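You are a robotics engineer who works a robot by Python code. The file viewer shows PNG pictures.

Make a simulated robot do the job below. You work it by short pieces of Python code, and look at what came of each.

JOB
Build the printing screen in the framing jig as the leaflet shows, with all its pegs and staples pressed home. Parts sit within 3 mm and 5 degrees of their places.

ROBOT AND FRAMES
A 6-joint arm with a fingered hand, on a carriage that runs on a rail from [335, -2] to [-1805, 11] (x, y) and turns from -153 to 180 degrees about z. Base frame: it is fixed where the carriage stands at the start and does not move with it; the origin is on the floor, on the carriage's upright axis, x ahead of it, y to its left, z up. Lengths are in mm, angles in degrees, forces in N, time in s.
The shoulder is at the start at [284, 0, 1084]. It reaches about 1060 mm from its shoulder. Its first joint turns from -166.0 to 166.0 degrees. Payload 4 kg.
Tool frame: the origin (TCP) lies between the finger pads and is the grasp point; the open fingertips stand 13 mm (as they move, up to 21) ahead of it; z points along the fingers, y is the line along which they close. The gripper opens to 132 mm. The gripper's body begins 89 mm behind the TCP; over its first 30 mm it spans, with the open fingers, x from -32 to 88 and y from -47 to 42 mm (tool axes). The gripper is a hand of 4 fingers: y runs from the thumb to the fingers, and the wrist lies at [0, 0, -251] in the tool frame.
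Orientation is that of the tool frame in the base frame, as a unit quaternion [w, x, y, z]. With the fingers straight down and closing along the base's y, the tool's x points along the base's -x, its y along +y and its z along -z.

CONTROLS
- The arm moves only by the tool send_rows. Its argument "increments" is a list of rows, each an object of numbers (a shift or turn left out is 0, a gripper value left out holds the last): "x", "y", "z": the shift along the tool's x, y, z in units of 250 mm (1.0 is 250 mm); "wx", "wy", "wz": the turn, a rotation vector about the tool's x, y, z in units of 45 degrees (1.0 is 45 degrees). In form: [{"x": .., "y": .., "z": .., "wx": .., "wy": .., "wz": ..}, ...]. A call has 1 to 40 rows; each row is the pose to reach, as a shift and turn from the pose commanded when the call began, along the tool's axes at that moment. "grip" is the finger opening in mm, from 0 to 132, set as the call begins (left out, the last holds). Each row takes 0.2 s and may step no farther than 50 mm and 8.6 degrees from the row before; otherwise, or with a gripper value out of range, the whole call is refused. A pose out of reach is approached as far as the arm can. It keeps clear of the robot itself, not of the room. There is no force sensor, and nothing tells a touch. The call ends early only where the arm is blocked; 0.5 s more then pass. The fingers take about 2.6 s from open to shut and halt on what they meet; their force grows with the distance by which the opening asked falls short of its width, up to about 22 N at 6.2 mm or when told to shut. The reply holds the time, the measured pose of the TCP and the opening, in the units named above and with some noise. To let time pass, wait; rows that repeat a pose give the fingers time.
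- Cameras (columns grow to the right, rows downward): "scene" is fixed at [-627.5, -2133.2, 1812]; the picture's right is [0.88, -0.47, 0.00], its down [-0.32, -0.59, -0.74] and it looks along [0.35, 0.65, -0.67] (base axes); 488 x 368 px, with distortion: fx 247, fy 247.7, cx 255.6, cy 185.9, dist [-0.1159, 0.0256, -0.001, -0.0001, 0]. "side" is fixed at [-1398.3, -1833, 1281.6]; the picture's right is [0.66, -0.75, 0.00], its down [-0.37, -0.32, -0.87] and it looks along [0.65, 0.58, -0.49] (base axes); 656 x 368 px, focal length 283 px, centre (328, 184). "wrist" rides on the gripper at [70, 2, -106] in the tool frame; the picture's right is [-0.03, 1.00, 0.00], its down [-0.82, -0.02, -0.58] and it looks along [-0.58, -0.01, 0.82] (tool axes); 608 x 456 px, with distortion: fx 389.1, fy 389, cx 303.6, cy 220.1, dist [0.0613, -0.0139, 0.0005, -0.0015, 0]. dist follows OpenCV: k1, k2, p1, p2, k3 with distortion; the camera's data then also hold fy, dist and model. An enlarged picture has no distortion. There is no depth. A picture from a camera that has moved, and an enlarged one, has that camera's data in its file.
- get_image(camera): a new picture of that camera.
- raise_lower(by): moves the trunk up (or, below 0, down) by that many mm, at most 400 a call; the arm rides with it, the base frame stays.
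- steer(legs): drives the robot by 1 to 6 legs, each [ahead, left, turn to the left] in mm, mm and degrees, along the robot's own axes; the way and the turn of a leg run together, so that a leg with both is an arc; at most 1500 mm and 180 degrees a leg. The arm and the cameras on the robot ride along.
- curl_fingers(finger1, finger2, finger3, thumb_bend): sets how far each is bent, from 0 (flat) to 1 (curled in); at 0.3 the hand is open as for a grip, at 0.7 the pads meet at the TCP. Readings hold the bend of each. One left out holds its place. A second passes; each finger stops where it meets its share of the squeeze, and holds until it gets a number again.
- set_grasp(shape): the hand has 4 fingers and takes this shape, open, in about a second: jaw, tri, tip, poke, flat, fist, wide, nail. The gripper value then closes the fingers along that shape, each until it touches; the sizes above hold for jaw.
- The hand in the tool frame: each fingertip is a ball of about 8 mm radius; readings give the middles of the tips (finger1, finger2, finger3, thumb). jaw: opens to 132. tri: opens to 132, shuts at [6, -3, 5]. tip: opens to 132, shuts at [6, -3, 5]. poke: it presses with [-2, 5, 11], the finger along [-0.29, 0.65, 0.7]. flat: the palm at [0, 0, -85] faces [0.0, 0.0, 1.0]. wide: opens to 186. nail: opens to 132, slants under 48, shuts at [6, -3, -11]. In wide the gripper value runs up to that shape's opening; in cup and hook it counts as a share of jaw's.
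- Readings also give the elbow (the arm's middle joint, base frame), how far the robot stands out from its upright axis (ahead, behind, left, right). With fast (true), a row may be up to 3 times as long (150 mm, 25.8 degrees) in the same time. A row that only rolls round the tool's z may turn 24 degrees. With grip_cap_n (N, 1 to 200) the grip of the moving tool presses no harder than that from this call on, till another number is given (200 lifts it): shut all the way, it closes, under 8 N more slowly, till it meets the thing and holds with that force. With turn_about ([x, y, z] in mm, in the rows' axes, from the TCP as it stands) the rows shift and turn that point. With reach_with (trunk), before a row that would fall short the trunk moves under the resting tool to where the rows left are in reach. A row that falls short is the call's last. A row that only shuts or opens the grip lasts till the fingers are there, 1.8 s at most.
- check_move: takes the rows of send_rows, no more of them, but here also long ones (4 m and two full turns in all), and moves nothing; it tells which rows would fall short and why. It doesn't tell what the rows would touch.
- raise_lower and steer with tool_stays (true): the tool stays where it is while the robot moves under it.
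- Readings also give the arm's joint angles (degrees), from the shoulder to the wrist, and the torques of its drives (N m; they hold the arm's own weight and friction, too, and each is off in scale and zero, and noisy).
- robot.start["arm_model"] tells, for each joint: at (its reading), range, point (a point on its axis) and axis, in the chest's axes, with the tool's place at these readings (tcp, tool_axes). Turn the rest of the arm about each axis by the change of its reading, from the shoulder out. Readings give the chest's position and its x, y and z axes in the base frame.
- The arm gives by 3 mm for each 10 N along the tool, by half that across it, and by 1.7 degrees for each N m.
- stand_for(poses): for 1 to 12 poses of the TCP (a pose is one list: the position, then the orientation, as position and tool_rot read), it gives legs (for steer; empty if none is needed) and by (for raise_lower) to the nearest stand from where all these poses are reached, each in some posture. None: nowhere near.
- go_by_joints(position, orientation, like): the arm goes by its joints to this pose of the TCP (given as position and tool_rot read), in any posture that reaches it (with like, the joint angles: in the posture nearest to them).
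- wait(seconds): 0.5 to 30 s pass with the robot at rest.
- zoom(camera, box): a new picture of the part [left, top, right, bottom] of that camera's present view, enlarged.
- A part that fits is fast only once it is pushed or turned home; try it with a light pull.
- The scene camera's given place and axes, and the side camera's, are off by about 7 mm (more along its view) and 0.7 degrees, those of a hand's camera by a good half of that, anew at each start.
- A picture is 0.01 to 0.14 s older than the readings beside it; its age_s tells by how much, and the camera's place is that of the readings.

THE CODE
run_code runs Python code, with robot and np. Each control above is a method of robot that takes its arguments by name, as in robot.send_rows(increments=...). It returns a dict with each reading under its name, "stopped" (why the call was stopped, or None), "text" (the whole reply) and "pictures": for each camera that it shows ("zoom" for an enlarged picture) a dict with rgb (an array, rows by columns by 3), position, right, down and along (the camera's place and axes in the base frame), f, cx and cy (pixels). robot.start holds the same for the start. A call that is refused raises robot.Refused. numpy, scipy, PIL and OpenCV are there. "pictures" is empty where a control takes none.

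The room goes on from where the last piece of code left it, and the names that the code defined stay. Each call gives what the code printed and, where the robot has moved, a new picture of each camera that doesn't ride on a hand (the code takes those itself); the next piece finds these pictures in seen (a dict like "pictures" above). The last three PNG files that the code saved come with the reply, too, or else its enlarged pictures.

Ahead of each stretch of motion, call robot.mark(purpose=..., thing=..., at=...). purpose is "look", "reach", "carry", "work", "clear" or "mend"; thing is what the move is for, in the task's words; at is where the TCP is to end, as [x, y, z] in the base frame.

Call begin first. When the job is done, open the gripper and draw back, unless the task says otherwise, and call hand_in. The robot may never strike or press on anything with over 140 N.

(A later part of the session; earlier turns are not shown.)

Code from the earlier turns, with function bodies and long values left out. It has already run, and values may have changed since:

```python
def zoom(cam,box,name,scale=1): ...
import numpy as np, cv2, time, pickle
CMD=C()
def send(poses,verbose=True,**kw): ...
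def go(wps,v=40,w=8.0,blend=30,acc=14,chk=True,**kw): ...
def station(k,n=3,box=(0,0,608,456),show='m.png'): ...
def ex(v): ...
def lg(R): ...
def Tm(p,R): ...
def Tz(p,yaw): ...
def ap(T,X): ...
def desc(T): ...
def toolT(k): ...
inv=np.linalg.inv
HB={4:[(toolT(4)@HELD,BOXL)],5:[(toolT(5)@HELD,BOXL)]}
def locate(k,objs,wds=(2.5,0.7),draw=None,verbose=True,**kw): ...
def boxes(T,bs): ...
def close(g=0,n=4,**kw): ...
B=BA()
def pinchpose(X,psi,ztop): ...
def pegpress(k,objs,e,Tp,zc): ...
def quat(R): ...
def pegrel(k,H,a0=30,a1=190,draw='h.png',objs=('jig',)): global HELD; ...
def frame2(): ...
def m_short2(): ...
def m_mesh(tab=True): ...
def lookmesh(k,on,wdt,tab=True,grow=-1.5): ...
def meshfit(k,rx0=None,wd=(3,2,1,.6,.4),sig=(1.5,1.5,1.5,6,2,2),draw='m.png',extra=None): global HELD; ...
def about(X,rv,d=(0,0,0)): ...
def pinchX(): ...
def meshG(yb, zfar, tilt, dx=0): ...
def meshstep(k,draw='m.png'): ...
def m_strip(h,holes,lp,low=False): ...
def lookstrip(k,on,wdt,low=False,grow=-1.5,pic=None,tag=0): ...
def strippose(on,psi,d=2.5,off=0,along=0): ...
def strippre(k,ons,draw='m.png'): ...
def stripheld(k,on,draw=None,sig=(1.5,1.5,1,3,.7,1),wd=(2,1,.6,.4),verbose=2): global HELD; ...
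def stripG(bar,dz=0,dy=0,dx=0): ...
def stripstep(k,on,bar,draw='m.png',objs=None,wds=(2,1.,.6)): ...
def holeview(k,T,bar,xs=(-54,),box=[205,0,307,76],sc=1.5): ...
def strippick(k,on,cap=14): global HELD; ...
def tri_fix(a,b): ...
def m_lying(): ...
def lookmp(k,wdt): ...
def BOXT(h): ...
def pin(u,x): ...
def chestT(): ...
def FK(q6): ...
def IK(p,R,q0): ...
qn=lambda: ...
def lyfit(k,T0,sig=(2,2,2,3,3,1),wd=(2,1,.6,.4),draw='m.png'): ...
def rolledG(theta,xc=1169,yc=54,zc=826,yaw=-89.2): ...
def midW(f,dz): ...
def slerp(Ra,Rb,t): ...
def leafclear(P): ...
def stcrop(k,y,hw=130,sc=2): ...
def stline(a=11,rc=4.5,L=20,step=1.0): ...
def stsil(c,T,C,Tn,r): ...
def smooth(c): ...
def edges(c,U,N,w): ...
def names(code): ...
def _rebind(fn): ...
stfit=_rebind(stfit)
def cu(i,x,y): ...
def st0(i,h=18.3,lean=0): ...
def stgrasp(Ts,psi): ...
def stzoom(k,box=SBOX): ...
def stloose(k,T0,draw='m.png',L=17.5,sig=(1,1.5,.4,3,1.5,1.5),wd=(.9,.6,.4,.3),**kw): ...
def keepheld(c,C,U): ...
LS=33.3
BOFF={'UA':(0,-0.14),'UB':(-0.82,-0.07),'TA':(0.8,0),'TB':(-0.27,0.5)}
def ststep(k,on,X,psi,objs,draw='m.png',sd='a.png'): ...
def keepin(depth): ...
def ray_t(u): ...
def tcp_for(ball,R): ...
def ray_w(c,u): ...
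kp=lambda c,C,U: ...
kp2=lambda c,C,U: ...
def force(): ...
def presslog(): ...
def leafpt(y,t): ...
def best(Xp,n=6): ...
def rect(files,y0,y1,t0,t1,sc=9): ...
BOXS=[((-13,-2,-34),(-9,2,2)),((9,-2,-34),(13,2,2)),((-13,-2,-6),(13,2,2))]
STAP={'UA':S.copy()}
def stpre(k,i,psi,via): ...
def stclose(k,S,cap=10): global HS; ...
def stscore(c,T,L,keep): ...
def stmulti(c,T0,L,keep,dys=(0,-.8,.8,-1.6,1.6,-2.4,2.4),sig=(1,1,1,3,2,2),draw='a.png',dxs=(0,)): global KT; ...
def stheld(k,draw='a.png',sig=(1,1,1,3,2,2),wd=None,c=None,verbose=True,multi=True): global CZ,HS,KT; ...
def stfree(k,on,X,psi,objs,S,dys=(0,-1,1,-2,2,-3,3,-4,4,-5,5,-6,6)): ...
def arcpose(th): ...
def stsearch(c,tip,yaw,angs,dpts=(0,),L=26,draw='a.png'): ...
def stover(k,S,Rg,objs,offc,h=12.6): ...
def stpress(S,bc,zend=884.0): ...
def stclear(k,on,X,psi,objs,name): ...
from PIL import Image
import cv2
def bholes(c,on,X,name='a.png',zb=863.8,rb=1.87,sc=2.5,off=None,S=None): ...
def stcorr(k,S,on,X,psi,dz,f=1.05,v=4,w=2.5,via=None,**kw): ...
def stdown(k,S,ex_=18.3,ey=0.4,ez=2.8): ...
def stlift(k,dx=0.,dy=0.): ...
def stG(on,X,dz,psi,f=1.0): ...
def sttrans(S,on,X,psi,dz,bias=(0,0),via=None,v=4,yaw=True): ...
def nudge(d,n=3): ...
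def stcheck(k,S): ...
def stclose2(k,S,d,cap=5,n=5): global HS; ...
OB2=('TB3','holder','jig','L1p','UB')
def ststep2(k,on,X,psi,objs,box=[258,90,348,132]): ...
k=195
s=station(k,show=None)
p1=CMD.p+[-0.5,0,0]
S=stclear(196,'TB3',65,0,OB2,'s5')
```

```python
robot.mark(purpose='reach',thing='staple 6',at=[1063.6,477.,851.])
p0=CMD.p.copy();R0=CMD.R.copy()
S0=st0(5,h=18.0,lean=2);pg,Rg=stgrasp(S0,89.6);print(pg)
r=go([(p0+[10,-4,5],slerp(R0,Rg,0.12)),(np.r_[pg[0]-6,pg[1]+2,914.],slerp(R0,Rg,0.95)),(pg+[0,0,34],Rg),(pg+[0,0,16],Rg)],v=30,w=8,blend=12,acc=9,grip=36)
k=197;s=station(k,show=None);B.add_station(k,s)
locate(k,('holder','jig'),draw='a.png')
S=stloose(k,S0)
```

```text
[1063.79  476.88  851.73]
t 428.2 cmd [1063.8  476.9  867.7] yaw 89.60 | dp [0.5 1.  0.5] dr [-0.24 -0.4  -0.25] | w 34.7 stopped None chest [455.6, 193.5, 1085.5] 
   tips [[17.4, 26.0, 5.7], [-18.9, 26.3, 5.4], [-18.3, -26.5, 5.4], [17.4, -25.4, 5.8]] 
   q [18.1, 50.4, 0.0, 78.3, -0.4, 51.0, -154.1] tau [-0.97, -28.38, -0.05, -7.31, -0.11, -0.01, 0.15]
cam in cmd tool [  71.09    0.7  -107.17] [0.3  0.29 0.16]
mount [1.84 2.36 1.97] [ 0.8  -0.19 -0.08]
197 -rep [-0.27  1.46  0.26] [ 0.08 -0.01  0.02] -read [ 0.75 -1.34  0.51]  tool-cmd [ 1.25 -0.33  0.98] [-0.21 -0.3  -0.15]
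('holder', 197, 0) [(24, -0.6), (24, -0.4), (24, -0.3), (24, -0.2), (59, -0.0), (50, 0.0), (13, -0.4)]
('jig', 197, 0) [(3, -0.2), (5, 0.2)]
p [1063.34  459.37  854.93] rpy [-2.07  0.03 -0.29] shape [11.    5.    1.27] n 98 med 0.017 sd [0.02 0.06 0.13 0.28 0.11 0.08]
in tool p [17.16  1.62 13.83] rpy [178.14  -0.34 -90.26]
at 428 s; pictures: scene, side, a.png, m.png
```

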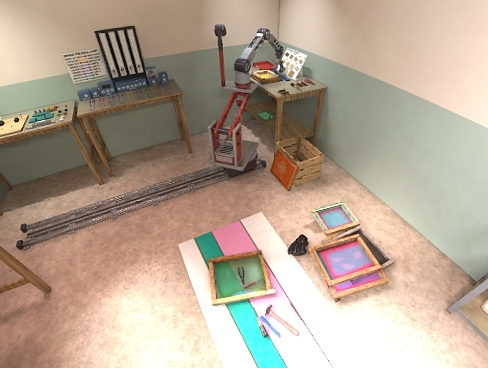

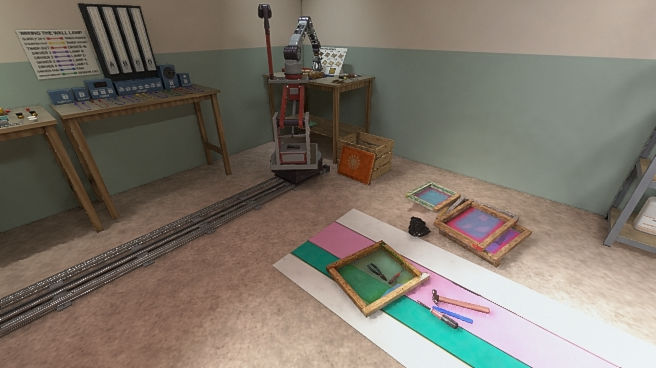

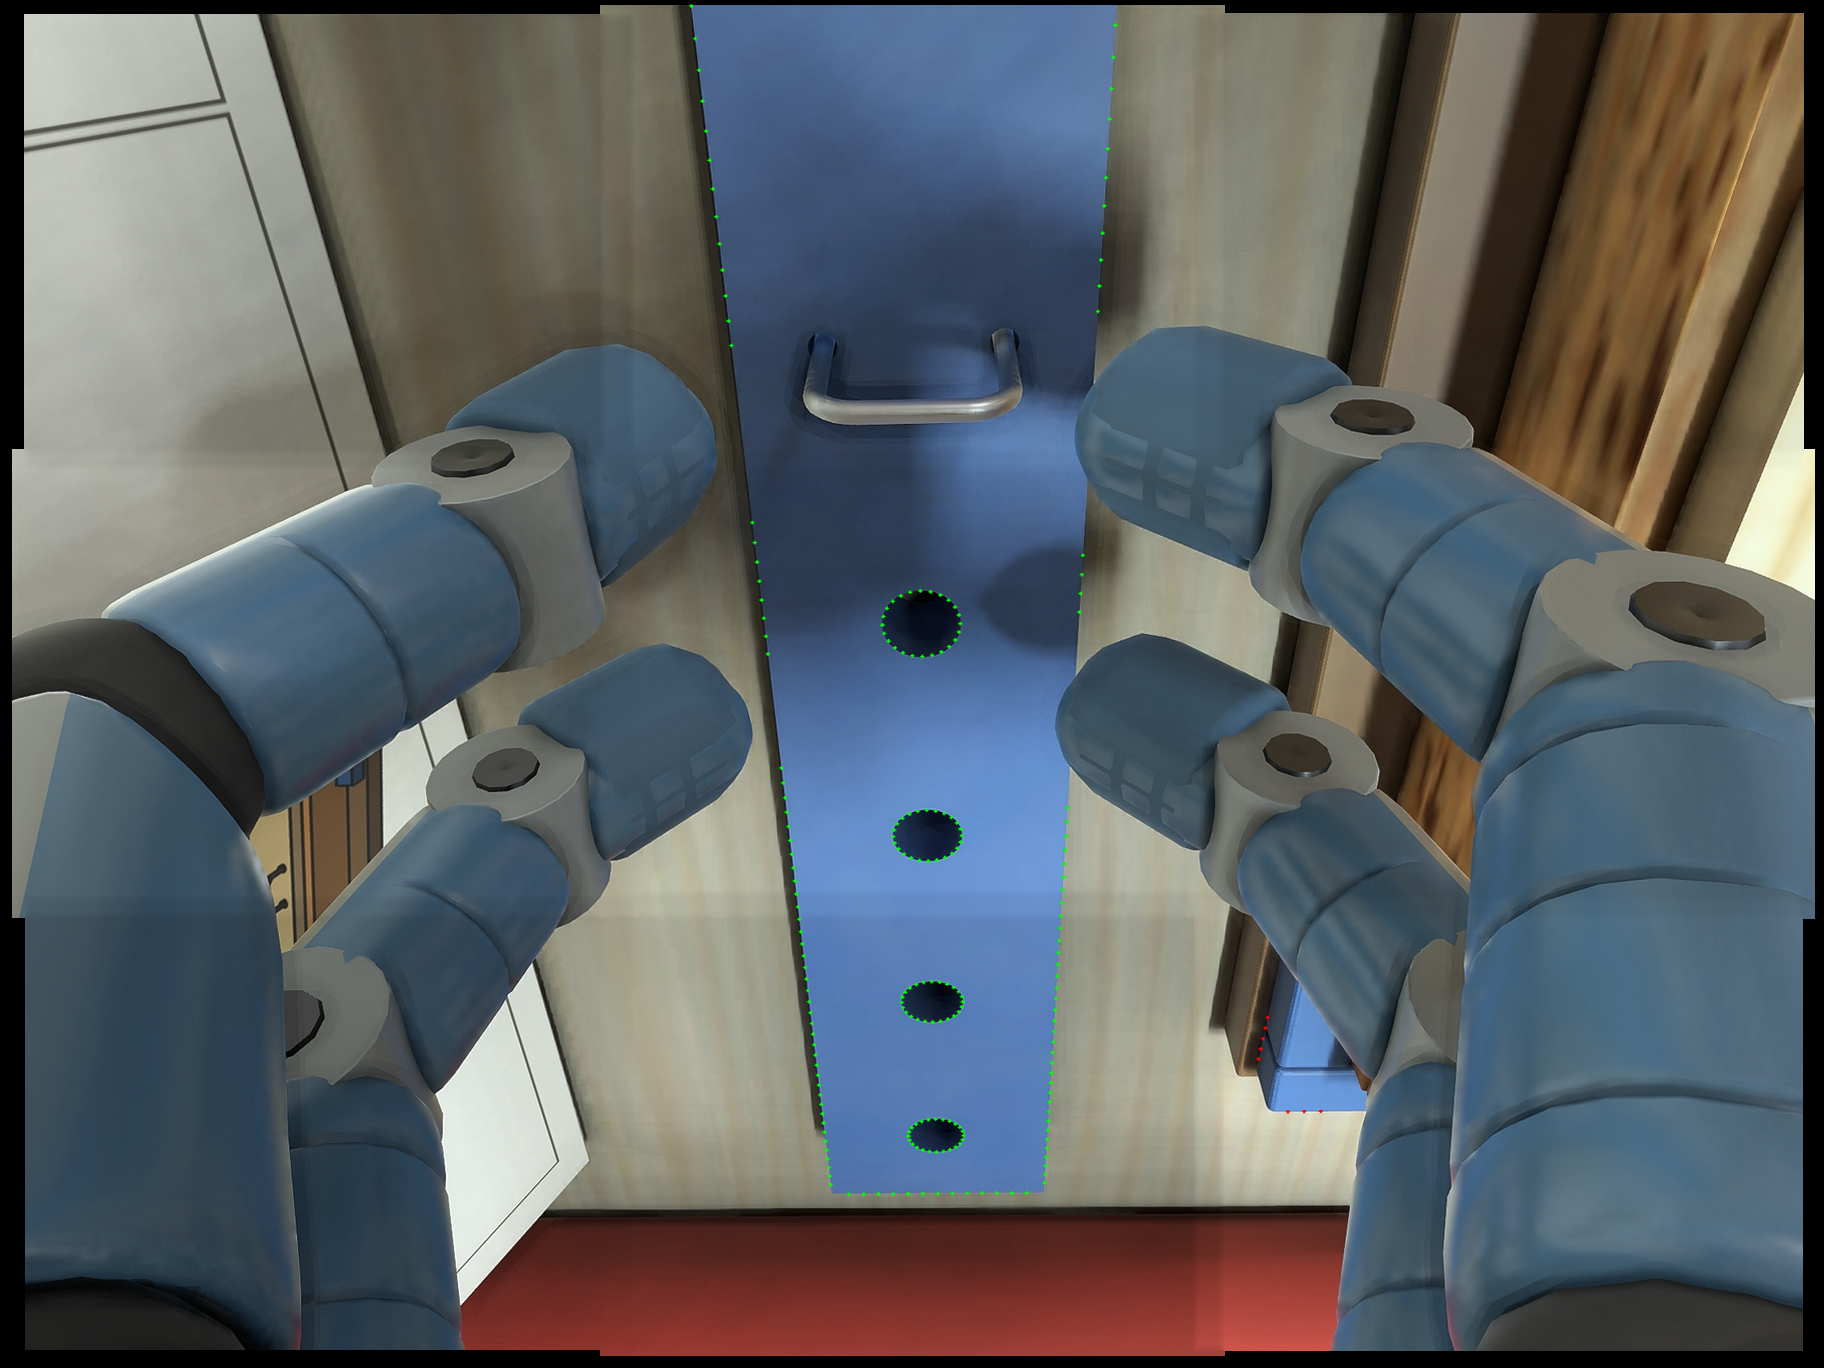

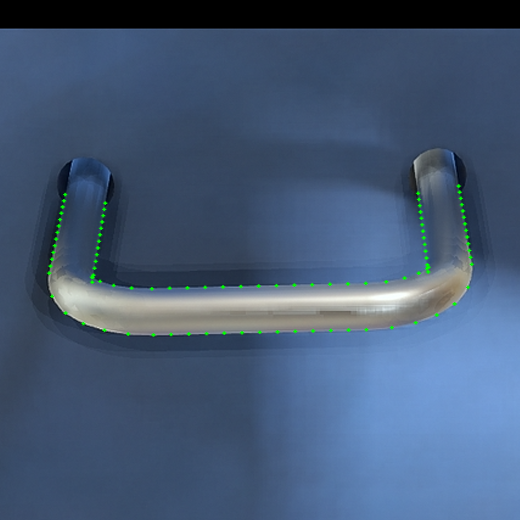

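```python
def stdown(k,S,ex_=18.3,ey=0.4,ez=2.8):
    e=ap(inv(toolT(k-1))@S,[0,0,-8]);e[2]-=8
    r=go([(CMD.p+CMD.R@np.array([e[0]-ex_,e[1]-ey,e[2]+ez]),CMD.R)],v=5,w=3,acc=2.5)
    return stcheck(k,S)
S,e=stdown(198,S,ex_=17.8,ey=0.6,ez=2.8)
if 17.6<e[0]<18.15 and abs(e[1])<1.3:
    S=stclose2(199,S,[0,0,0])
```

```text
t 429.6 cmd [1062.7  477.3  851.1] yaw 89.60 | dp [ 0.4  0.1 -0.8] dr [-0.24 -0.4  -0.25] | w 34.7 stopped None chest [455.7, 193.5, 1085.4] 
   tips [[17.4, 26.0, 5.7], [-18.9, 26.3, 5.4], [-18.3, -26.5, 5.4], [17.4, -25.4, 5.8]] 
   q [18.0, 51.6, 0.0, 78.8, -0.4, 49.3, -154.0] tau [-1.07, -28.2, -0.07, -7.82, -0.08, 0.1, 0.1]
cam in cmd tool [  70.59    1.34 -106.7 ] [0.48 0.15 0.14]
p [1063.29  459.41  854.75] rpy [-2.02 -0.15 -0.36] shape [11.    5.    1.27] n 98 med 0.018 sd [0.02 0.06 0.11 0.28 0.11 0.08]
in tool p [17.33  0.14 -3.3 ] rpy [178.13  -0.32 -90.22]
leg at pads [17.59  0.19  4.69]
at 430 s; pictures: scene, side, m.png
```

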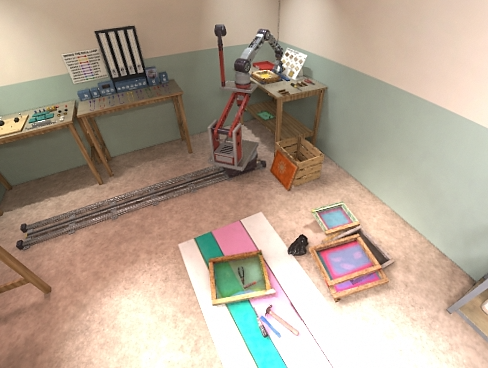

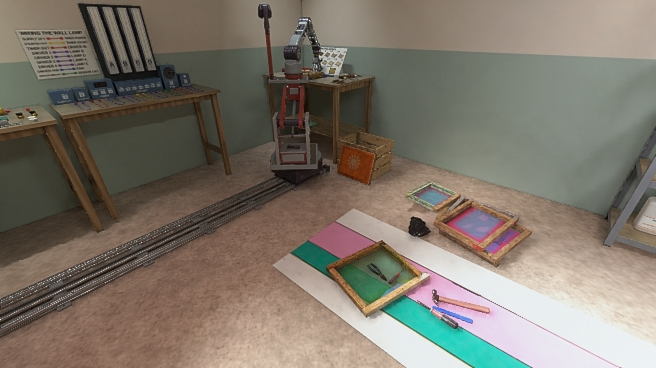

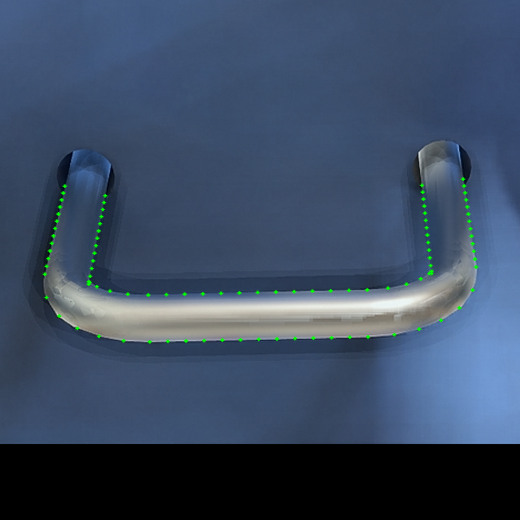

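```python
S1=S.copy()
S=stclose2(199,S,[0,0,0])
c=stzoom(199);res=[]
for dx in (0,-.5,-1,-1.5,-2):
    T0=toolT(199)@Tm([dx,0,0],np.eye(3))@inv(toolT(199))@S1
    T,sh=stfit([(c,None)],T0,L=17.5,sig=(.7,1,.15,3,2,2),wd=(.4,.3),keep=keepheld,verbose=False);res.append((stscore(c,T,17.5,keepheld),T))
res.sort(key=lambda a:-a[0]);S,sh=stfit([(c,None)],res[0][1],L=17.5,sig=(.7,1,.15,3,2,2),wd=(.4,.3),keep=keepheld,draw='m.png',verbose=False);HS=inv(toolT(199))@S
print([round(float(a[0]),1) for a in res],desc(HS),ap(HS,[0,0,-8]).round(2))
```

```text
t 431.7 cmd [1062.7  477.3  851.1] yaw 89.60 | dp [ 0.5  0.  -0.7] dr [-0.24 -0.4  -0.25] | w 13.5 stopped None chest [455.6, 193.4, 1085.5] 
   tips [[17.5, 19.5, 4.9], [-18.1, 5.5, 5.5], [-17.8, -7.3, 5.5], [18.8, -17.2, 5.4]] 
   q [18.0, 51.6, 0.0, 78.8, -0.4, 49.2, -154.0] tau [-0.96, -28.29, -0.01, -7.71, -0.03, 0.09, 0.09]
cam in cmd tool [  70.69    1.24 -106.8 ] [0.51 0.14 0.14]
if unmoved p [17.24  0.23 -3.17] rpy [178.12  -0.35 -90.22] [17.51  0.28  4.82]
held p [16.3   0.27 -3.09] rpy [175.28  -1.27 -91.43] leg at pads [16.96  0.43  4.88]
[14.0, 14.0, 11.5, 10.9, 8.5] p [15.44  0.71 -3.29] rpy [172.52   0.28 -90.27] [16.48  0.67  4.64]
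at 432 s; pictures: scene, side, m.png
```

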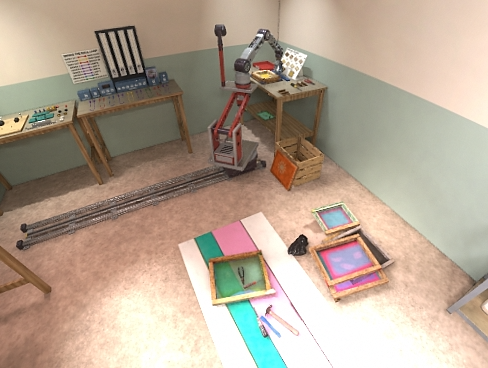

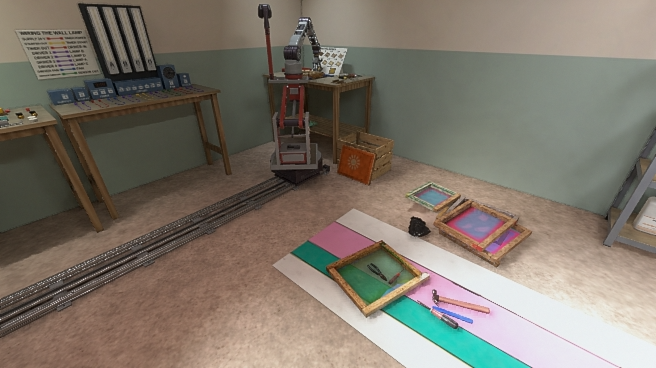

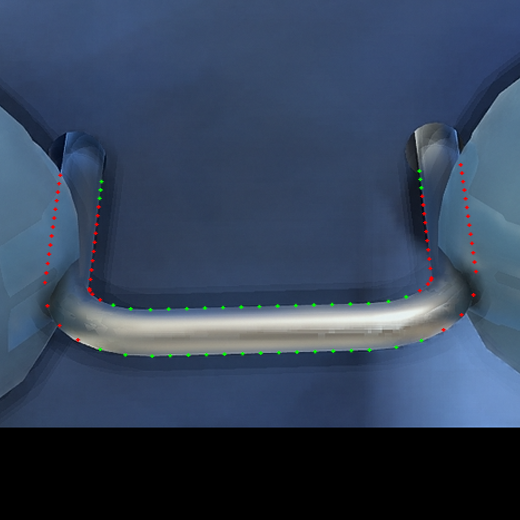

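```python
def heldfit(k,S1,dxs=(1,.5,0,-.5,-1,-1.5)):
    s=station(k,show=None);B.add_station(k,s);locate(k,('holder',),draw=None,verbose=False)
    c=stzoom(k);res=[];globals()['KT']=S1
    for dx in dxs:
        T0=toolT(k)@Tm([dx,0,0],np.eye(3))@inv(toolT(k))@S1
        T,sh=stfit([(c,None)],T0,L=17.5,sig=(.7,1,.15,3,2,2),wd=(.4,.3),keep=keepheld,verbose=False);res.append((stscore(c,T,17.5,keepheld),T))
    res.sort(key=lambda a:-a[0]);S,sh=stfit([(c,None)],res[0][1],L=17.5,sig=(.7,1,.15,3,2,2),wd=(.4,.3),keep=keepheld,draw='m.png',verbose=False);globals()['HS']=inv(toolT(k))@S
    print([round(float(a[0]),1) for a in res],desc(HS),ap(HS,[0,0,-8]).round(2),S[:3,3].round(2));return S
print(S[:3,3].round(2))
r=nudge(CMD.R@np.array([-1.0,0.2,0]),2)
S=heldfit(200,S)
```

```text
[1062.83  461.22  854.85]
t 432.3 cmd [1062.5  478.3  851.1] yaw 89.60 | dp [0.2 0.1 1.2] dr [-0.24 -0.4  -0.25] | w 13.6 stopped None chest [455.7, 193.4, 1085.5] 
   tips [[17.5, 19.5, 4.9], [-18.1, 5.5, 5.5], [-17.5, -8.4, 4.7], [17.5, -18.7, 4.9]] 
   q [17.9, 51.6, 0.0, 78.8, -0.5, 49.3, -153.9] tau [-1.59, -28.01, -0.01, -7.71, 0.16, 0.03, 0.08]
cam in cmd tool [  70.59    1.54 -106.7 ] [0.44 0.2  0.18]
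[14.0, 14.0, 14.0, 11.0, 10.7, 10.5] p [16.45  0.75 -3.14] rpy [172.49   0.76 -90.28] [17.5   0.64  4.79] [1062.51  461.23  854.91]
at 432 s; pictures: scene, side, m.png
```

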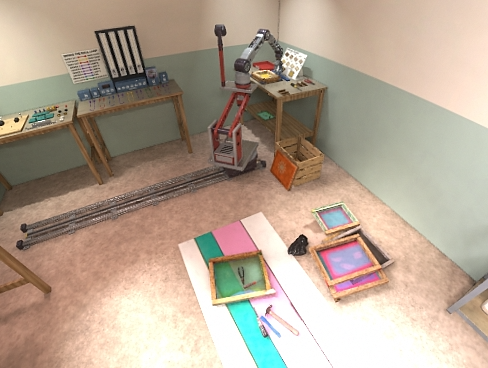

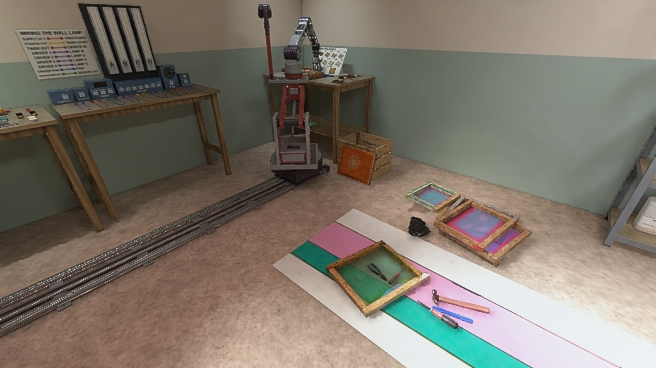

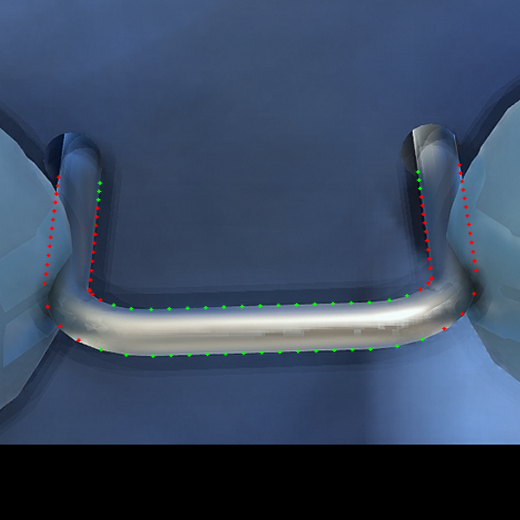

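```python
HS=Tm([16.8,0.7,-3.2],ex(np.radians([0,-2.5,0]))@HS[:3,:3]);print(desc(HS),ap(HS,[0,0,-LS]).round(2))
robot.mark(purpose='carry',thing='staple 6',at=[869.,592.,905.])
stlift(201,0.2,0.0)
```

```text
p [16.8  0.7 -3.2] rpy [174.99   0.78 -90.24] [19.7   0.24 29.97]
t 434.0 cmd [1062.7  478.3  909.1] yaw 89.60 | dp [1.3 1.2 1.6] dr [-0.08 -0.57 -0.25] | w 13.7 stopped None chest [455.7, 193.5, 1085.4] 
   tips [[18.1, 19.7, 4.7], [-18.1, 5.5, 5.5], [-17.5, -8.4, 4.7], [17.5, -18.7, 4.9]] 
   q [17.9, 47.3, 0.0, 77.5, -0.4, 54.9, -153.9] tau [-0.85, -28.03, 0.09, -7.83, -0.05, 0.15, 0.09]
cam in cmd tool [  68.79    2.26 -106.1 ] [0.43 0.09 0.06]
scores [np.float64(14.0), np.float64(14.0), np.float64(10.8), np.float64(10.7), np.float64(10.6), np.float64(9.9), np.float64(9.8)]
held p [15.99  0.92 -3.74] rpy [174.51   0.75 -89.91] tips [19.18  0.49 29.4 ] pads [16.76  0.81  4.22]
leg at pads [16.76  0.81  4.22]
at 434 s; pictures: scene, side, a.png
```

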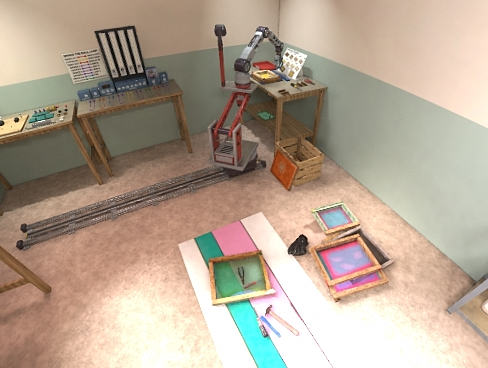

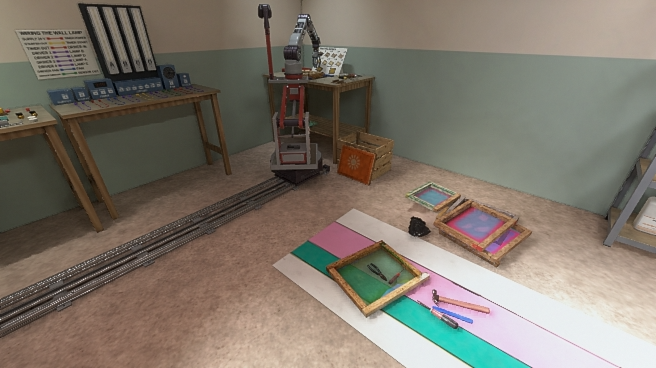

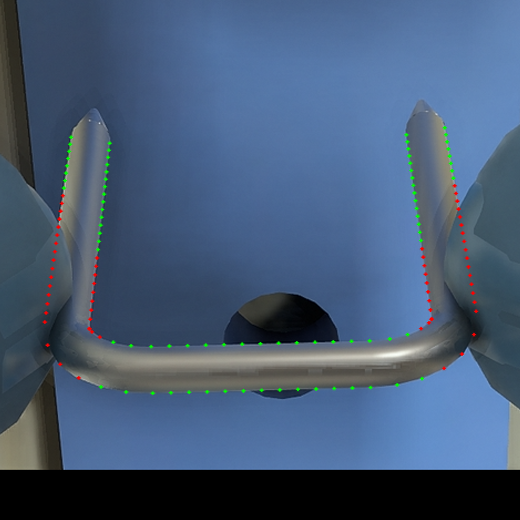

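```python
BOFF['UB']=(-0.75,-0.07)
G=stG('UB',0,5,90);print(desc(G))
if (G@inv(HS))[0,1]>0: G=G@Tz([0,0,0],180)
Tt=G@inv(HS);print(desc(G),desc(Tt),np.degrees(lg(Tt[:3,:3]@CMD.R.T)).round(1))
assert np.linalg.norm(np.degrees(lg(Tt[:3,:3]@CMD.R.T)))<10
pt,Rt=Tt[:3,3],Tt[:3,:3]
p0=CMD.p.copy();R0=CMD.R.copy()
wps=[(np.r_[p0[0]-20,p0[1]+12,932.],slerp(R0,Rt,0.1)),(np.r_[pt[0]+14,pt[1]-8,932.],slerp(R0,Rt,0.97)),(pt+[0,0,10],Rt),(pt,Rt)]
r=go(wps,v=30,w=7.5,blend=13,acc=8)
OC=('UB','jig','S1p','TA','TB3')
def stG(on,X,dz,psi,f=1.0):
    T=B.obj[on]['T'];p=ap(T,[X,0,0])+np.r_[f*np.array(BOFF[on]),LS+dz];ya=np.degrees(np.arctan2(T[1,0],T[0,0]))
    Sx=CMD.R@HS[:3,0];want=np.degrees(np.arctan2(Sx[1],Sx[0]))
    ya+=180*np.round((want-ya)/180);return Tz(p,ya)
S,G=ststep(202,'UB',0,90,OC,sd=None)
c=stzoom(202,[258,80,348,122]);bholes(c,'UB',0,name='a.png',S=S,sc=2.2)
```

```text
p [869.02 574.95 911.32] rpy [  0.     0.   179.49]
p [869.02 574.95 911.32] rpy [ 0.    0.   -0.51] p [870.01 591.22 909.11] rpy [179.25   5.49 -90.42] [5.5 0.7 0. ]
t 436.8 cmd [870.  591.2 909.1] yaw 89.65 | dp [-0.5  1.1  1.5] dr [ 0.18 -0.07 -0.19] | w 13.7 stopped None chest [455.6, 193.4, 1085.5] 
   tips [[17.3, 18.9, 4.4], [-18.1, 5.5, 5.5], [-17.5, -8.4, 4.7], [18.4, -17.0, 4.6]] 
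   q [1.2, 34.8, 0.0, 102.3, 7.2, 39.8, -142.8] tau [-0.57, -22.25, 0.01, -6.76, 0.09, -0.03, 0.03]
cam in cmd tool [  68.7     3.34 -108.23] [ 0.04 -0.06  0.34]
scores [np.float64(13.4), np.float64(13.3), np.float64(10.1), np.float64(10.1), np.float64(9.4), np.float64(8.9), np.float64(8.9)]
mount [1.84 2.36 1.97] [ 0.8  -0.19 -0.08]
202 -rep [ 0.54 -0.2   0.3 ] [ 0.06 -0.03  0.07] -read [-0.31 -0.27  1.11]  tool-cmd [-0.82  0.81  2.6 ] [ 0.12 -0.04 -0.28]
('UB', 202, 0) [(21, -0.0), (23, 0.0), (25, -0.1), (47, -0.1), (12, -0.0), (12, -0.0)]
('jig', 202, 0) [(16, 0.2), (16, 0.2)]
('S1p', 202, 0) [(27, 0.1), (8, -0.5), (8, 1.5)]
('TA', 202, 0) [(4, 0.0), (8, 0.5)]
('TB3', 202, 0) [(5, -0.2), (7, -0.2)]
scores [np.float64(13.4), np.float64(13.4), np.float64(13.3), np.float64(10.2), np.float64(10.0), np.float64(9.0), np.float64(8.4)]
held p [15.65  0.97 -3.77] rpy [174.63   0.87 -89.52] tips [18.77  0.49 29.38] pads [16.4   0.85  4.2 ]
tips off [-0.86  1.28  7.62] deg [ 0.23 -0.12 -0.67]
at 437 s; pictures: scene, side, m.png, a.png
```

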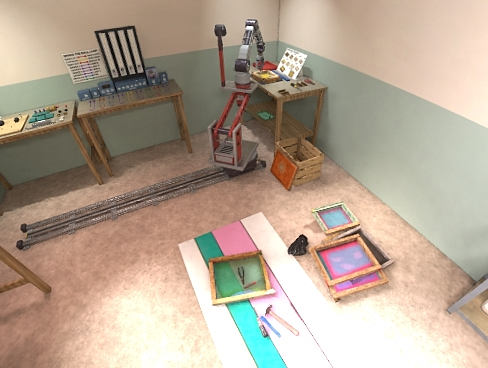

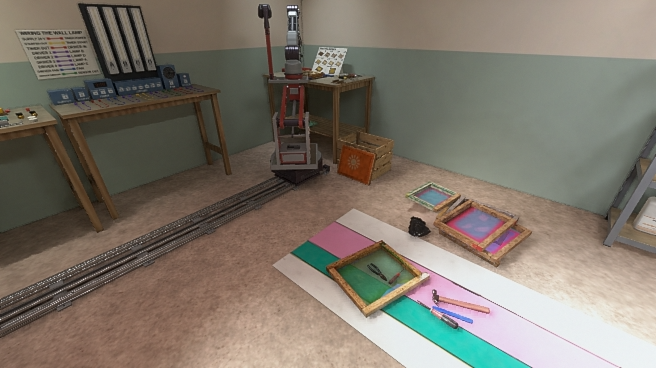

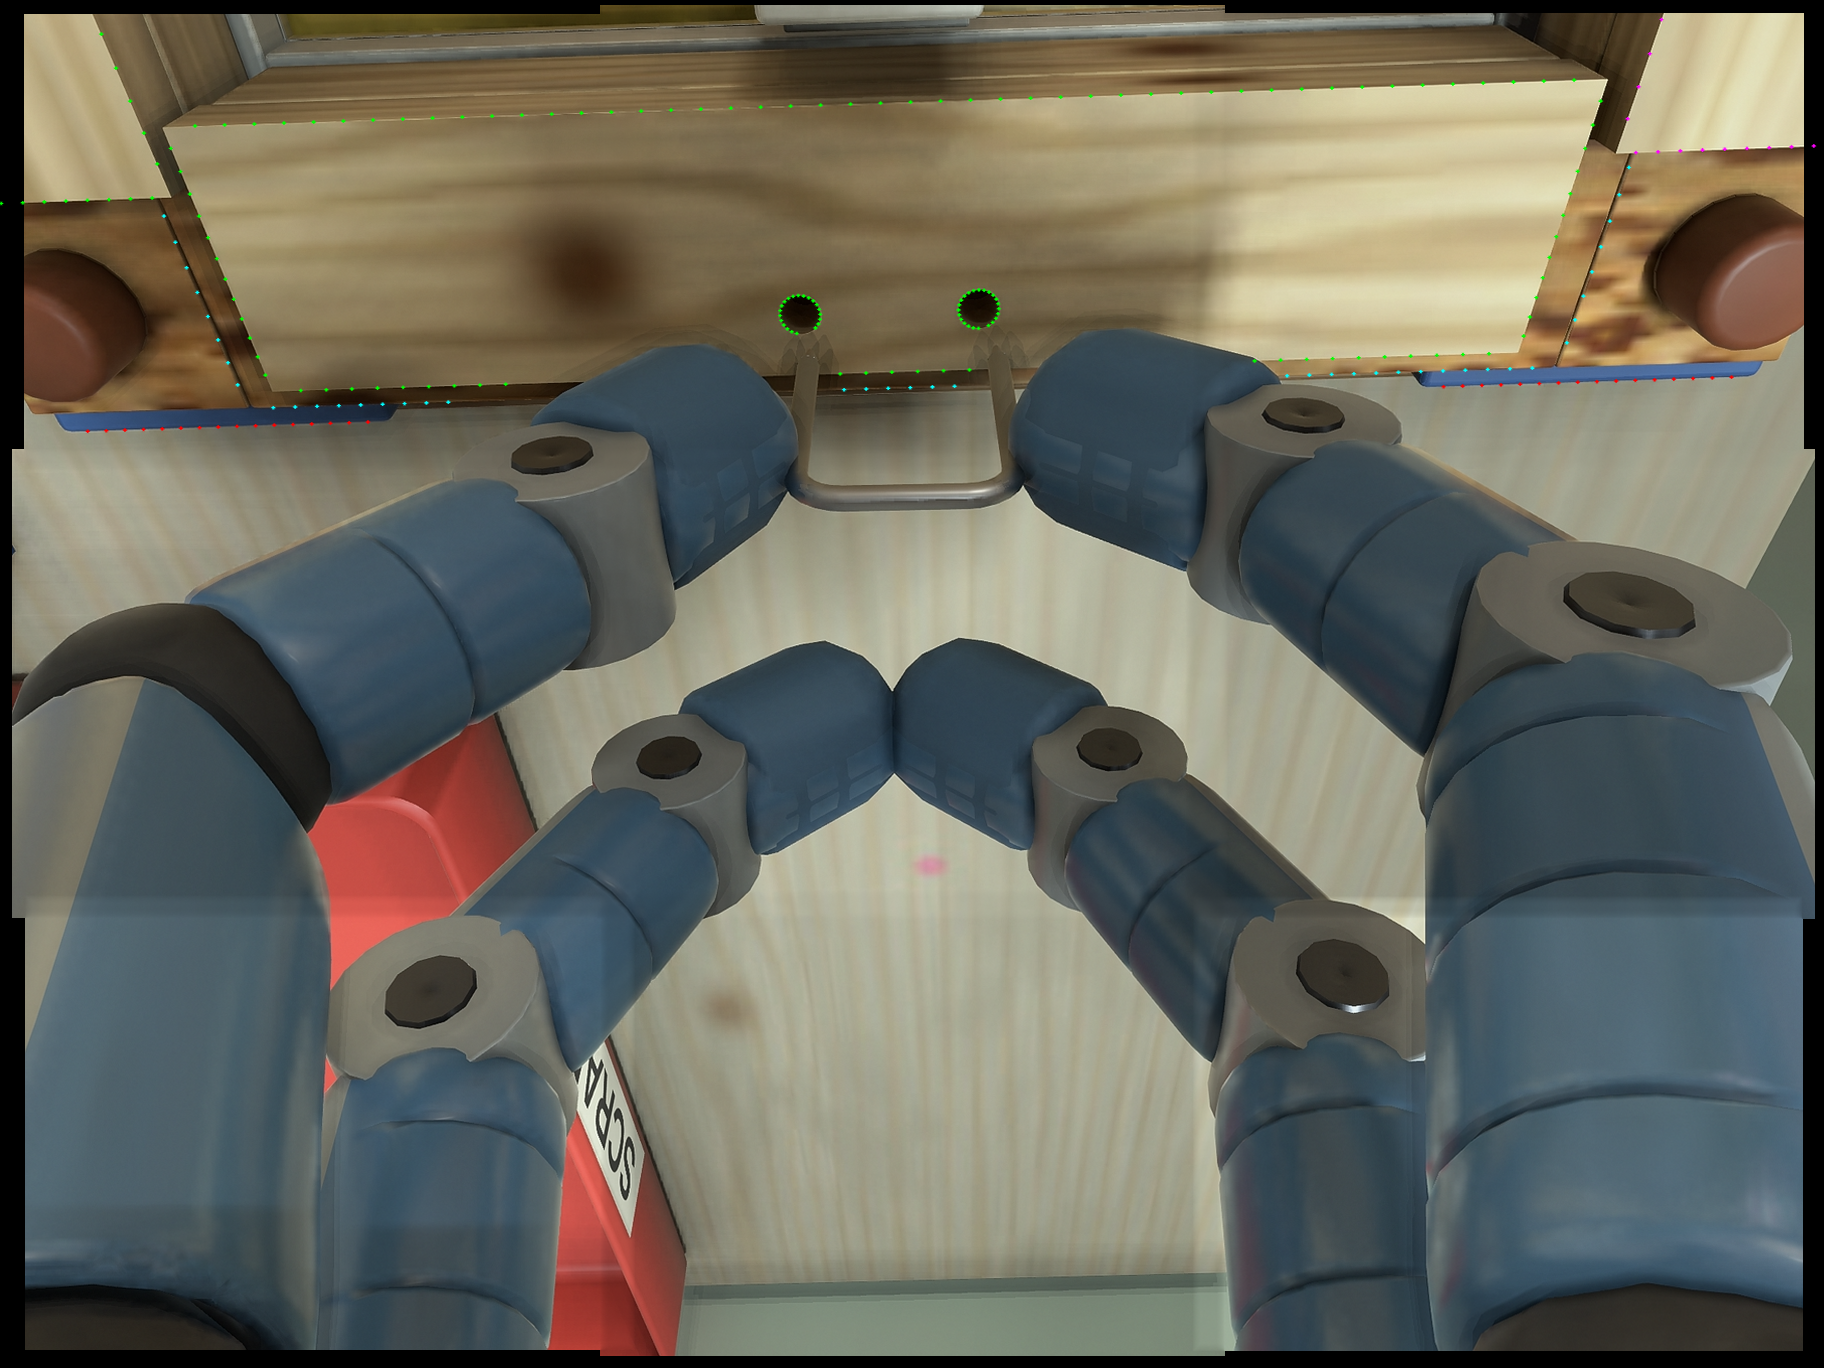

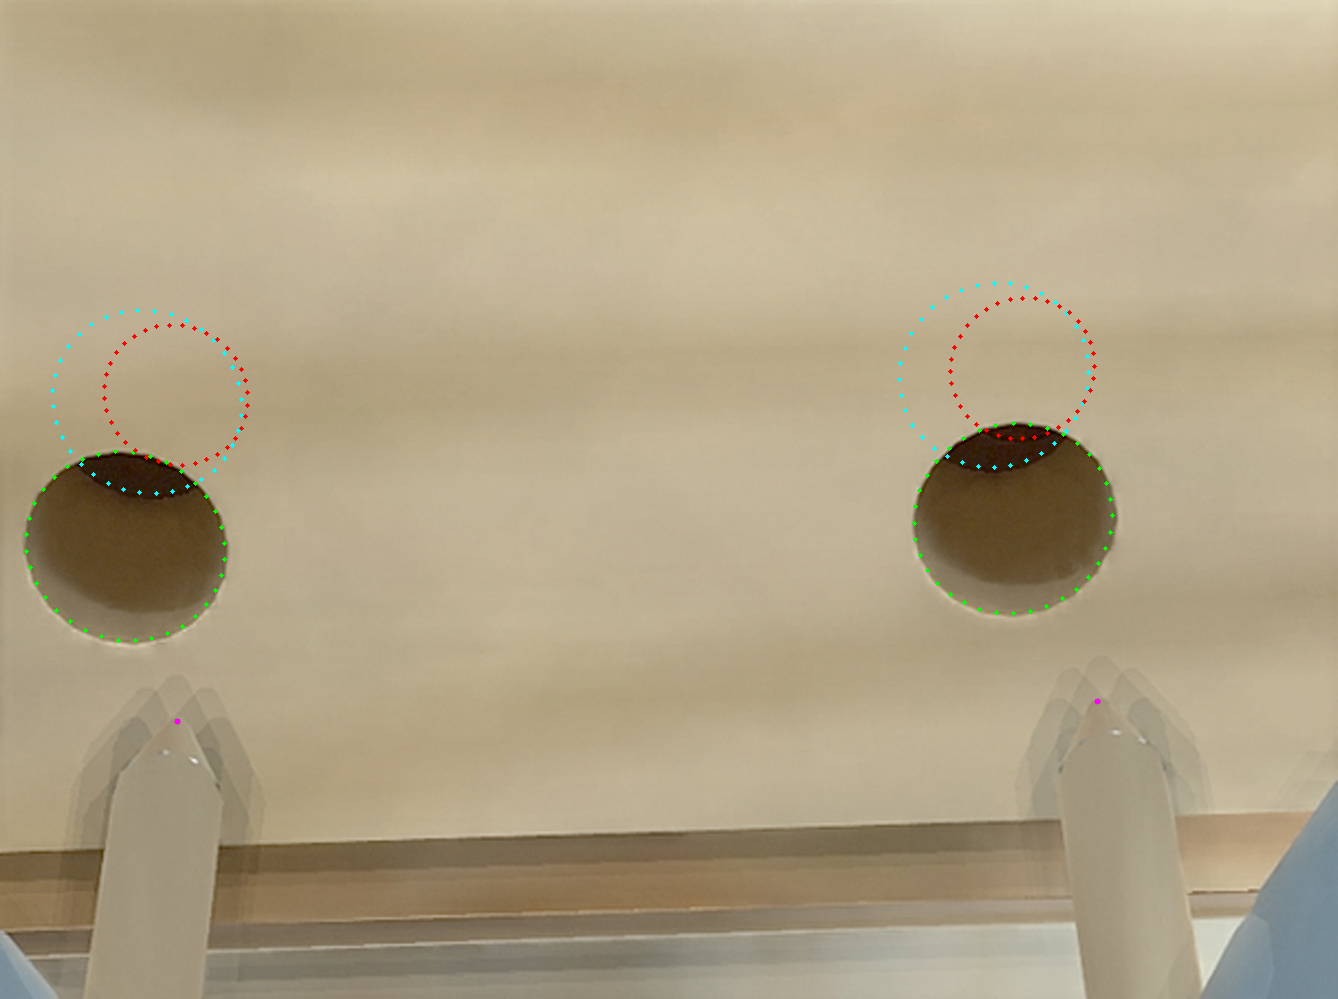

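```python
im=c.rgb.astype(float)
a=np.concatenate([im[190:240,10:110],im[178:228,412:512]],1)
a=np.clip(a/40*255,0,255).astype(np.uint8)
Image.fromarray(cv2.resize(a,None,fx=7,fy=7,interpolation=cv2.INTER_CUBIC)).save('a.png')
print(desc(B.obj['S1p']['T']),desc(B.obj['UB']['T']),desc(B.obj['S2q']['T']),desc(STAP['s1']) if 's1' in STAP else STAP.keys())
```

```text
p [869.04 574.95 863.93] rpy [ -0.     0.01 179.53] p [869.75 575.02 873.02] rpy [  0.     0.01 179.49] p [867.71 304.47 863.67] rpy [-0.    0.01 -0.46] dict_keys(['UA', 'TB-', 's3', 's4', 's5'])
at 437 s; pictures: a.png
```

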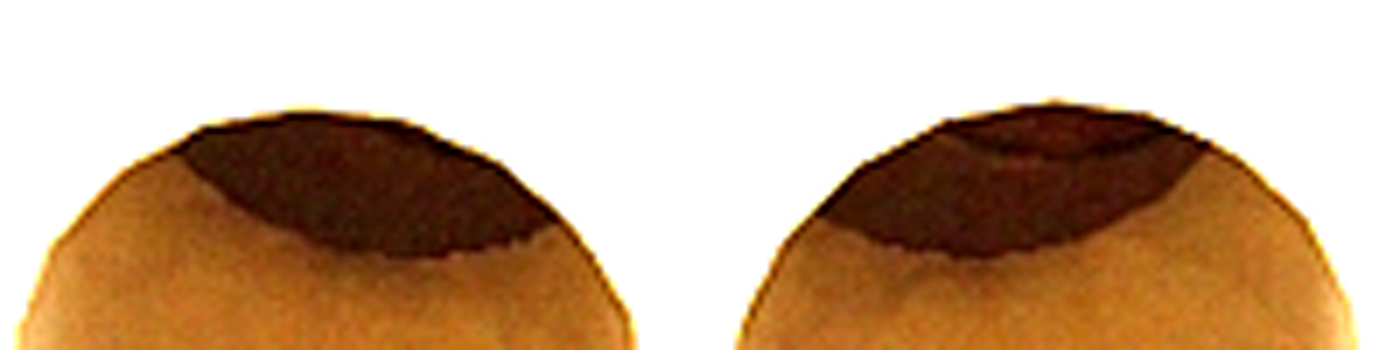

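```python
HS0=HS.copy()
r=sttrans(S,'UB',0,90,-1.8,bias=(-0.1,0.3),via=4.5,v=3)
S,S0,G=ststep2(203,'UB',0,90,OC)
```

```text
t 438.0 cmd [870.6 590.3 899.7] yaw 90.33 | dp [-0.3  1.4  0. ] dr [ 0.11 -0.17 -0.46] | w 13.7 stopped None chest [455.6, 193.5, 1085.4] 
   tips [[17.3, 18.9, 4.4], [-18.1, 5.5, 5.5], [-17.5, -8.4, 4.7], [18.4, -17.0, 4.6]] 
   q [1.3, 36.0, 0.0, 102.5, 7.5, 38.6, -143.7] tau [-1.21, -23.69, 0.08, -6.85, 0.03, 0.01, 0.07]
cam in cmd tool [  69.62    2.32 -106.14] [ 0.06 -0.2   0.55]
scores [np.float64(14.0), np.float64(14.0), np.float64(11.2), np.float64(10.6), np.float64(10.6), np.float64(10.5), np.float64(10.3)]
mount [1.84 2.36 1.98] [ 0.8  -0.19 -0.08]
203 -rep [-0.25  0.65 -0.5 ] [ 0.01 -0.    0.07] -read [-0.1  -0.38 -0.29]  tool-cmd [-0.39  1.06 -0.27] [ 0.2  -0.01 -0.49]
('UB', 203, 0) [(5, -0.2), (12, -0.1), (15, -0.2), (47, 0.0), (12, 0.0), (12, -0.0)]
('jig', 203, 0) []
('S1p', 203, 0) [(17, 0.1), (8, -0.7), (8, 1.4)]
('TA', 203, 0) [(5, 0.1), (5, 0.4)]
('TB3', 203, 0) [(6, -0.1), (4, 0.1)]
scores [np.float64(14.0), np.float64(14.0), np.float64(14.0), np.float64(10.7), np.float64(10.5), np.float64(10.4), np.float64(10.4)]
held p [15.53  0.93 -3.56] rpy [174.27   0.75 -89.51] tips [18.86  0.52 29.57] pads [16.33  0.83  4.4 ]
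tips off [ 0.23  0.54 -4.9 ] deg [-0.05  0.04 -0.21]
tips if unmoved off [ 0.26  0.61 -4.7 ] deg [ 0.3  -0.09 -0.21]
at 438 s; pictures: scene, side, a.png
```

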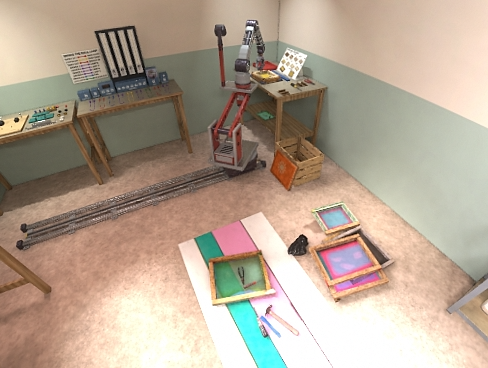

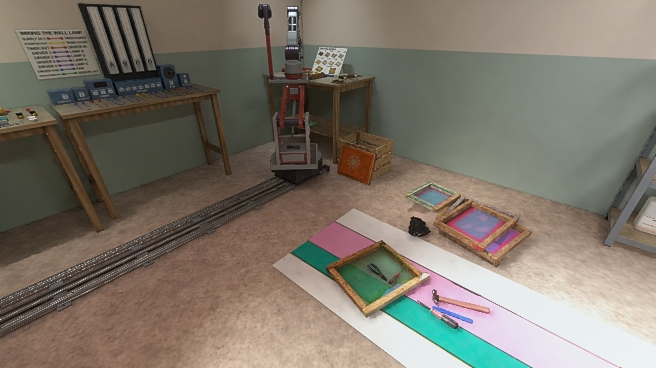

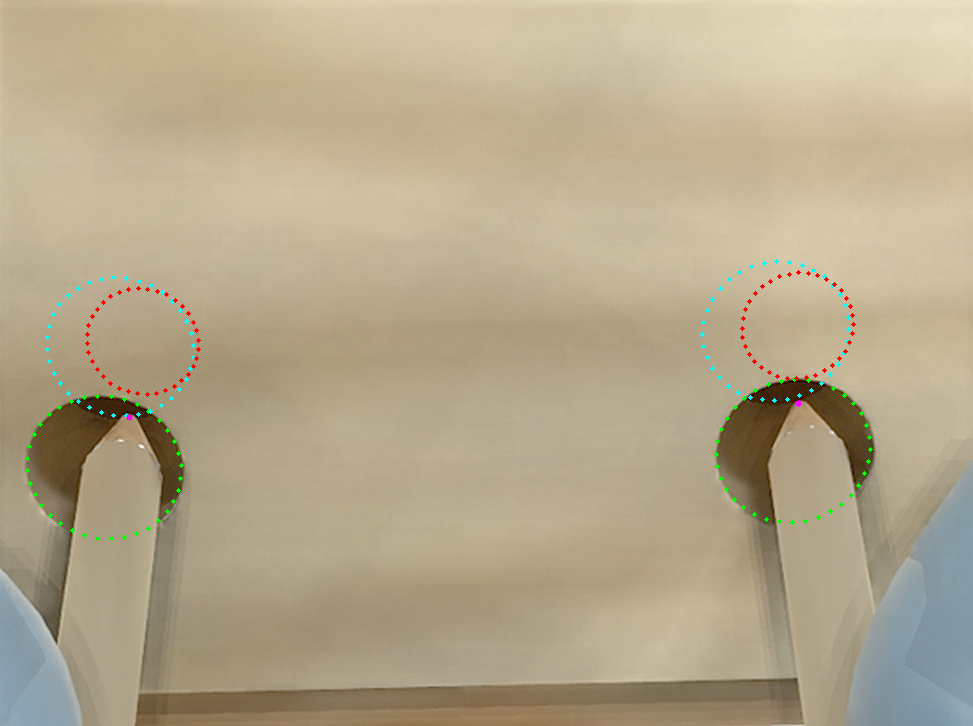

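```python
p0=CMD.p.copy();R0=CMD.R.copy()
r=send([(p0+[-0.2,-0.45,-0.5],R0),(p0+[-0.2,-0.45,-2.1],R0),(p0+[-0.2,-0.45,-3.8],R0)])
S,S0,G=ststep2(204,'UB',0,90,OC)
```

```text
t 438.8 cmd [870.4 589.8 895.9] yaw 90.33 | dp [-1.1  1.   0.7] dr [ 0.11 -0.17 -0.46] | w 14.0 stopped None chest [455.6, 193.4, 1085.5] 
   tips [[17.3, 18.9, 4.4], [-18.1, 5.5, 5.5], [-17.5, -8.4, 4.7], [18.4, -17.0, 4.6]] 
   q [1.3, 36.2, 0.0, 102.8, 7.5, 38.1, -143.8] tau [-0.93, -21.3, -0.11, -6.48, -0.07, -0.06, 0.1]
cam in cmd tool [  69.73    3.32 -105.53] [ 0.11 -0.23  0.44]
scores [np.float64(14.0), np.float64(14.0), np.float64(10.6), np.float64(10.5), np.float64(10.5), np.float64(10.0), np.float64(10.0)]
mount [1.84 2.36 1.98] [ 0.8  -0.19 -0.08]
204 -rep [0.5  0.29 0.73] [-0.01 -0.   -0.02] -read [ 0.54 -0.29 -0.32]  tool-cmd [-0.55  0.7   0.4 ] [ 0.22 -0.07 -0.47]
('UB', 204, 0) [(8, -0.0), (12, -0.1), (47, 0.1), (12, -0.1), (12, -0.1)]
('jig', 204, 0) []
('S1p', 204, 0) [(11, -0.1), (8, -0.4), (8, 1.4)]
('TA', 204, 0) [(5, 0.1), (5, 0.2)]
('TB3', 204, 0) [(5, -0.0), (4, 0.1)]
scores [np.float64(14.0), np.float64(14.0), np.float64(10.9), np.float64(10.8), np.float64(10.5), np.float64(10.0), np.float64(9.7)]
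held p [14.95  0.9  -4.61] rpy [173.74   0.5  -89.67] tips [18.58  0.64 28.49] pads [15.82  0.84  3.34]
tips off [-0.18 -0.08 -6.92] deg [-0.55  0.22 -0.02]
tips if unmoved off [-0.05 -0.18 -7.84] deg [ 0.33 -0.15 -0.2 ]
at 439 s; pictures: scene, side, a.png
```

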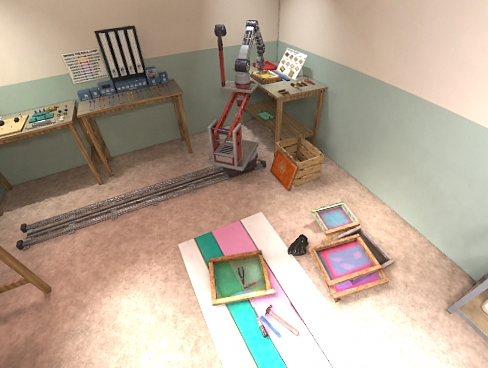

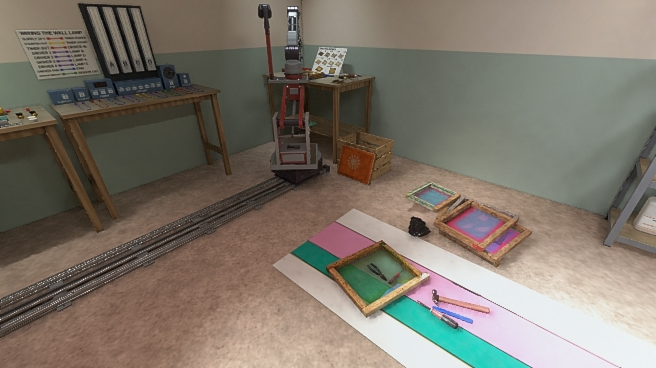

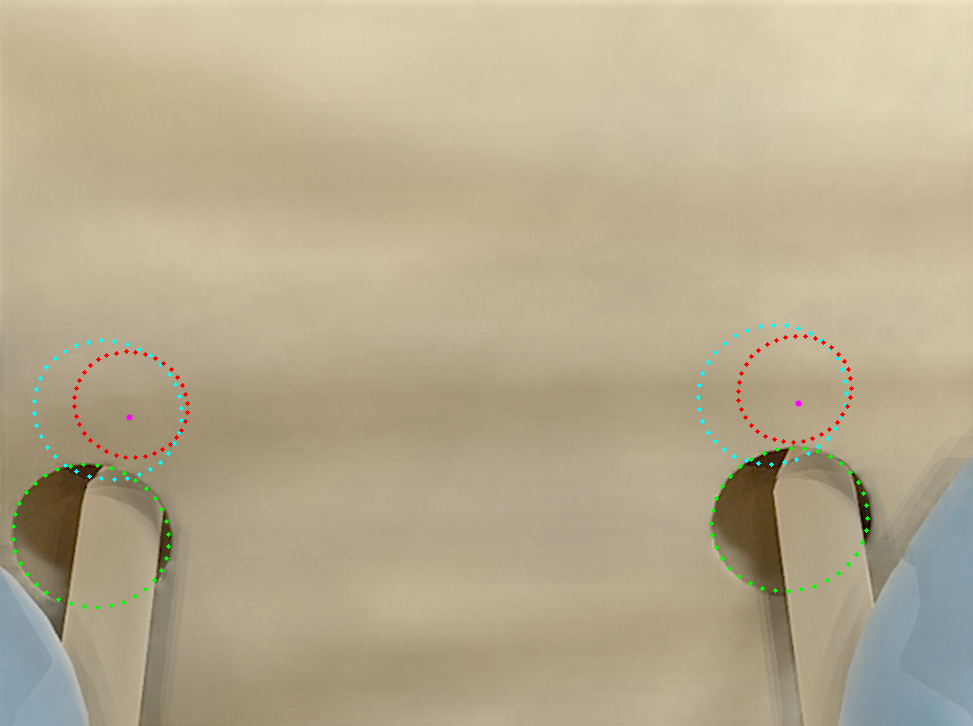

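```python
robot.mark(purpose='clear',thing='staple 6',at=[float(v) for v in CMD.p])
r=close(32,n=1)
S,G=stfree(205,'UB',0,90,OC,S)
```

```text
t 440.3 cmd [870.4 589.8 895.9] yaw 90.33 | dp [-0.3  1.4 -0.8] dr [ 0.11 -0.17 -0.46] | w 33.8 stopped None chest [455.6, 193.5, 1085.4] 
   tips [[17.6, 25.8, 5.0], [-17.3, 24.1, 5.0], [-17.9, -24.3, 4.9], [18.5, -23.7, 4.8]] 
   q [1.4, 36.3, 0.0, 102.8, 7.6, 37.9, -143.9] tau [-1.06, -22.7, -0.05, -7.05, 0.02, 0.01, 0.07]
cam in cmd tool [  69.81    2.31 -104.75] [ 0.06 -0.11  0.37]
scores [11.2, 11.2, 11.2, 9.8, 9.4, 8.9] crown [868.95 577.93 899.69] tips off [-0.15 -0.05 -6.49] deg [-5.23  0.19  0.01]
at 440 s; pictures: scene, side, a.png
```

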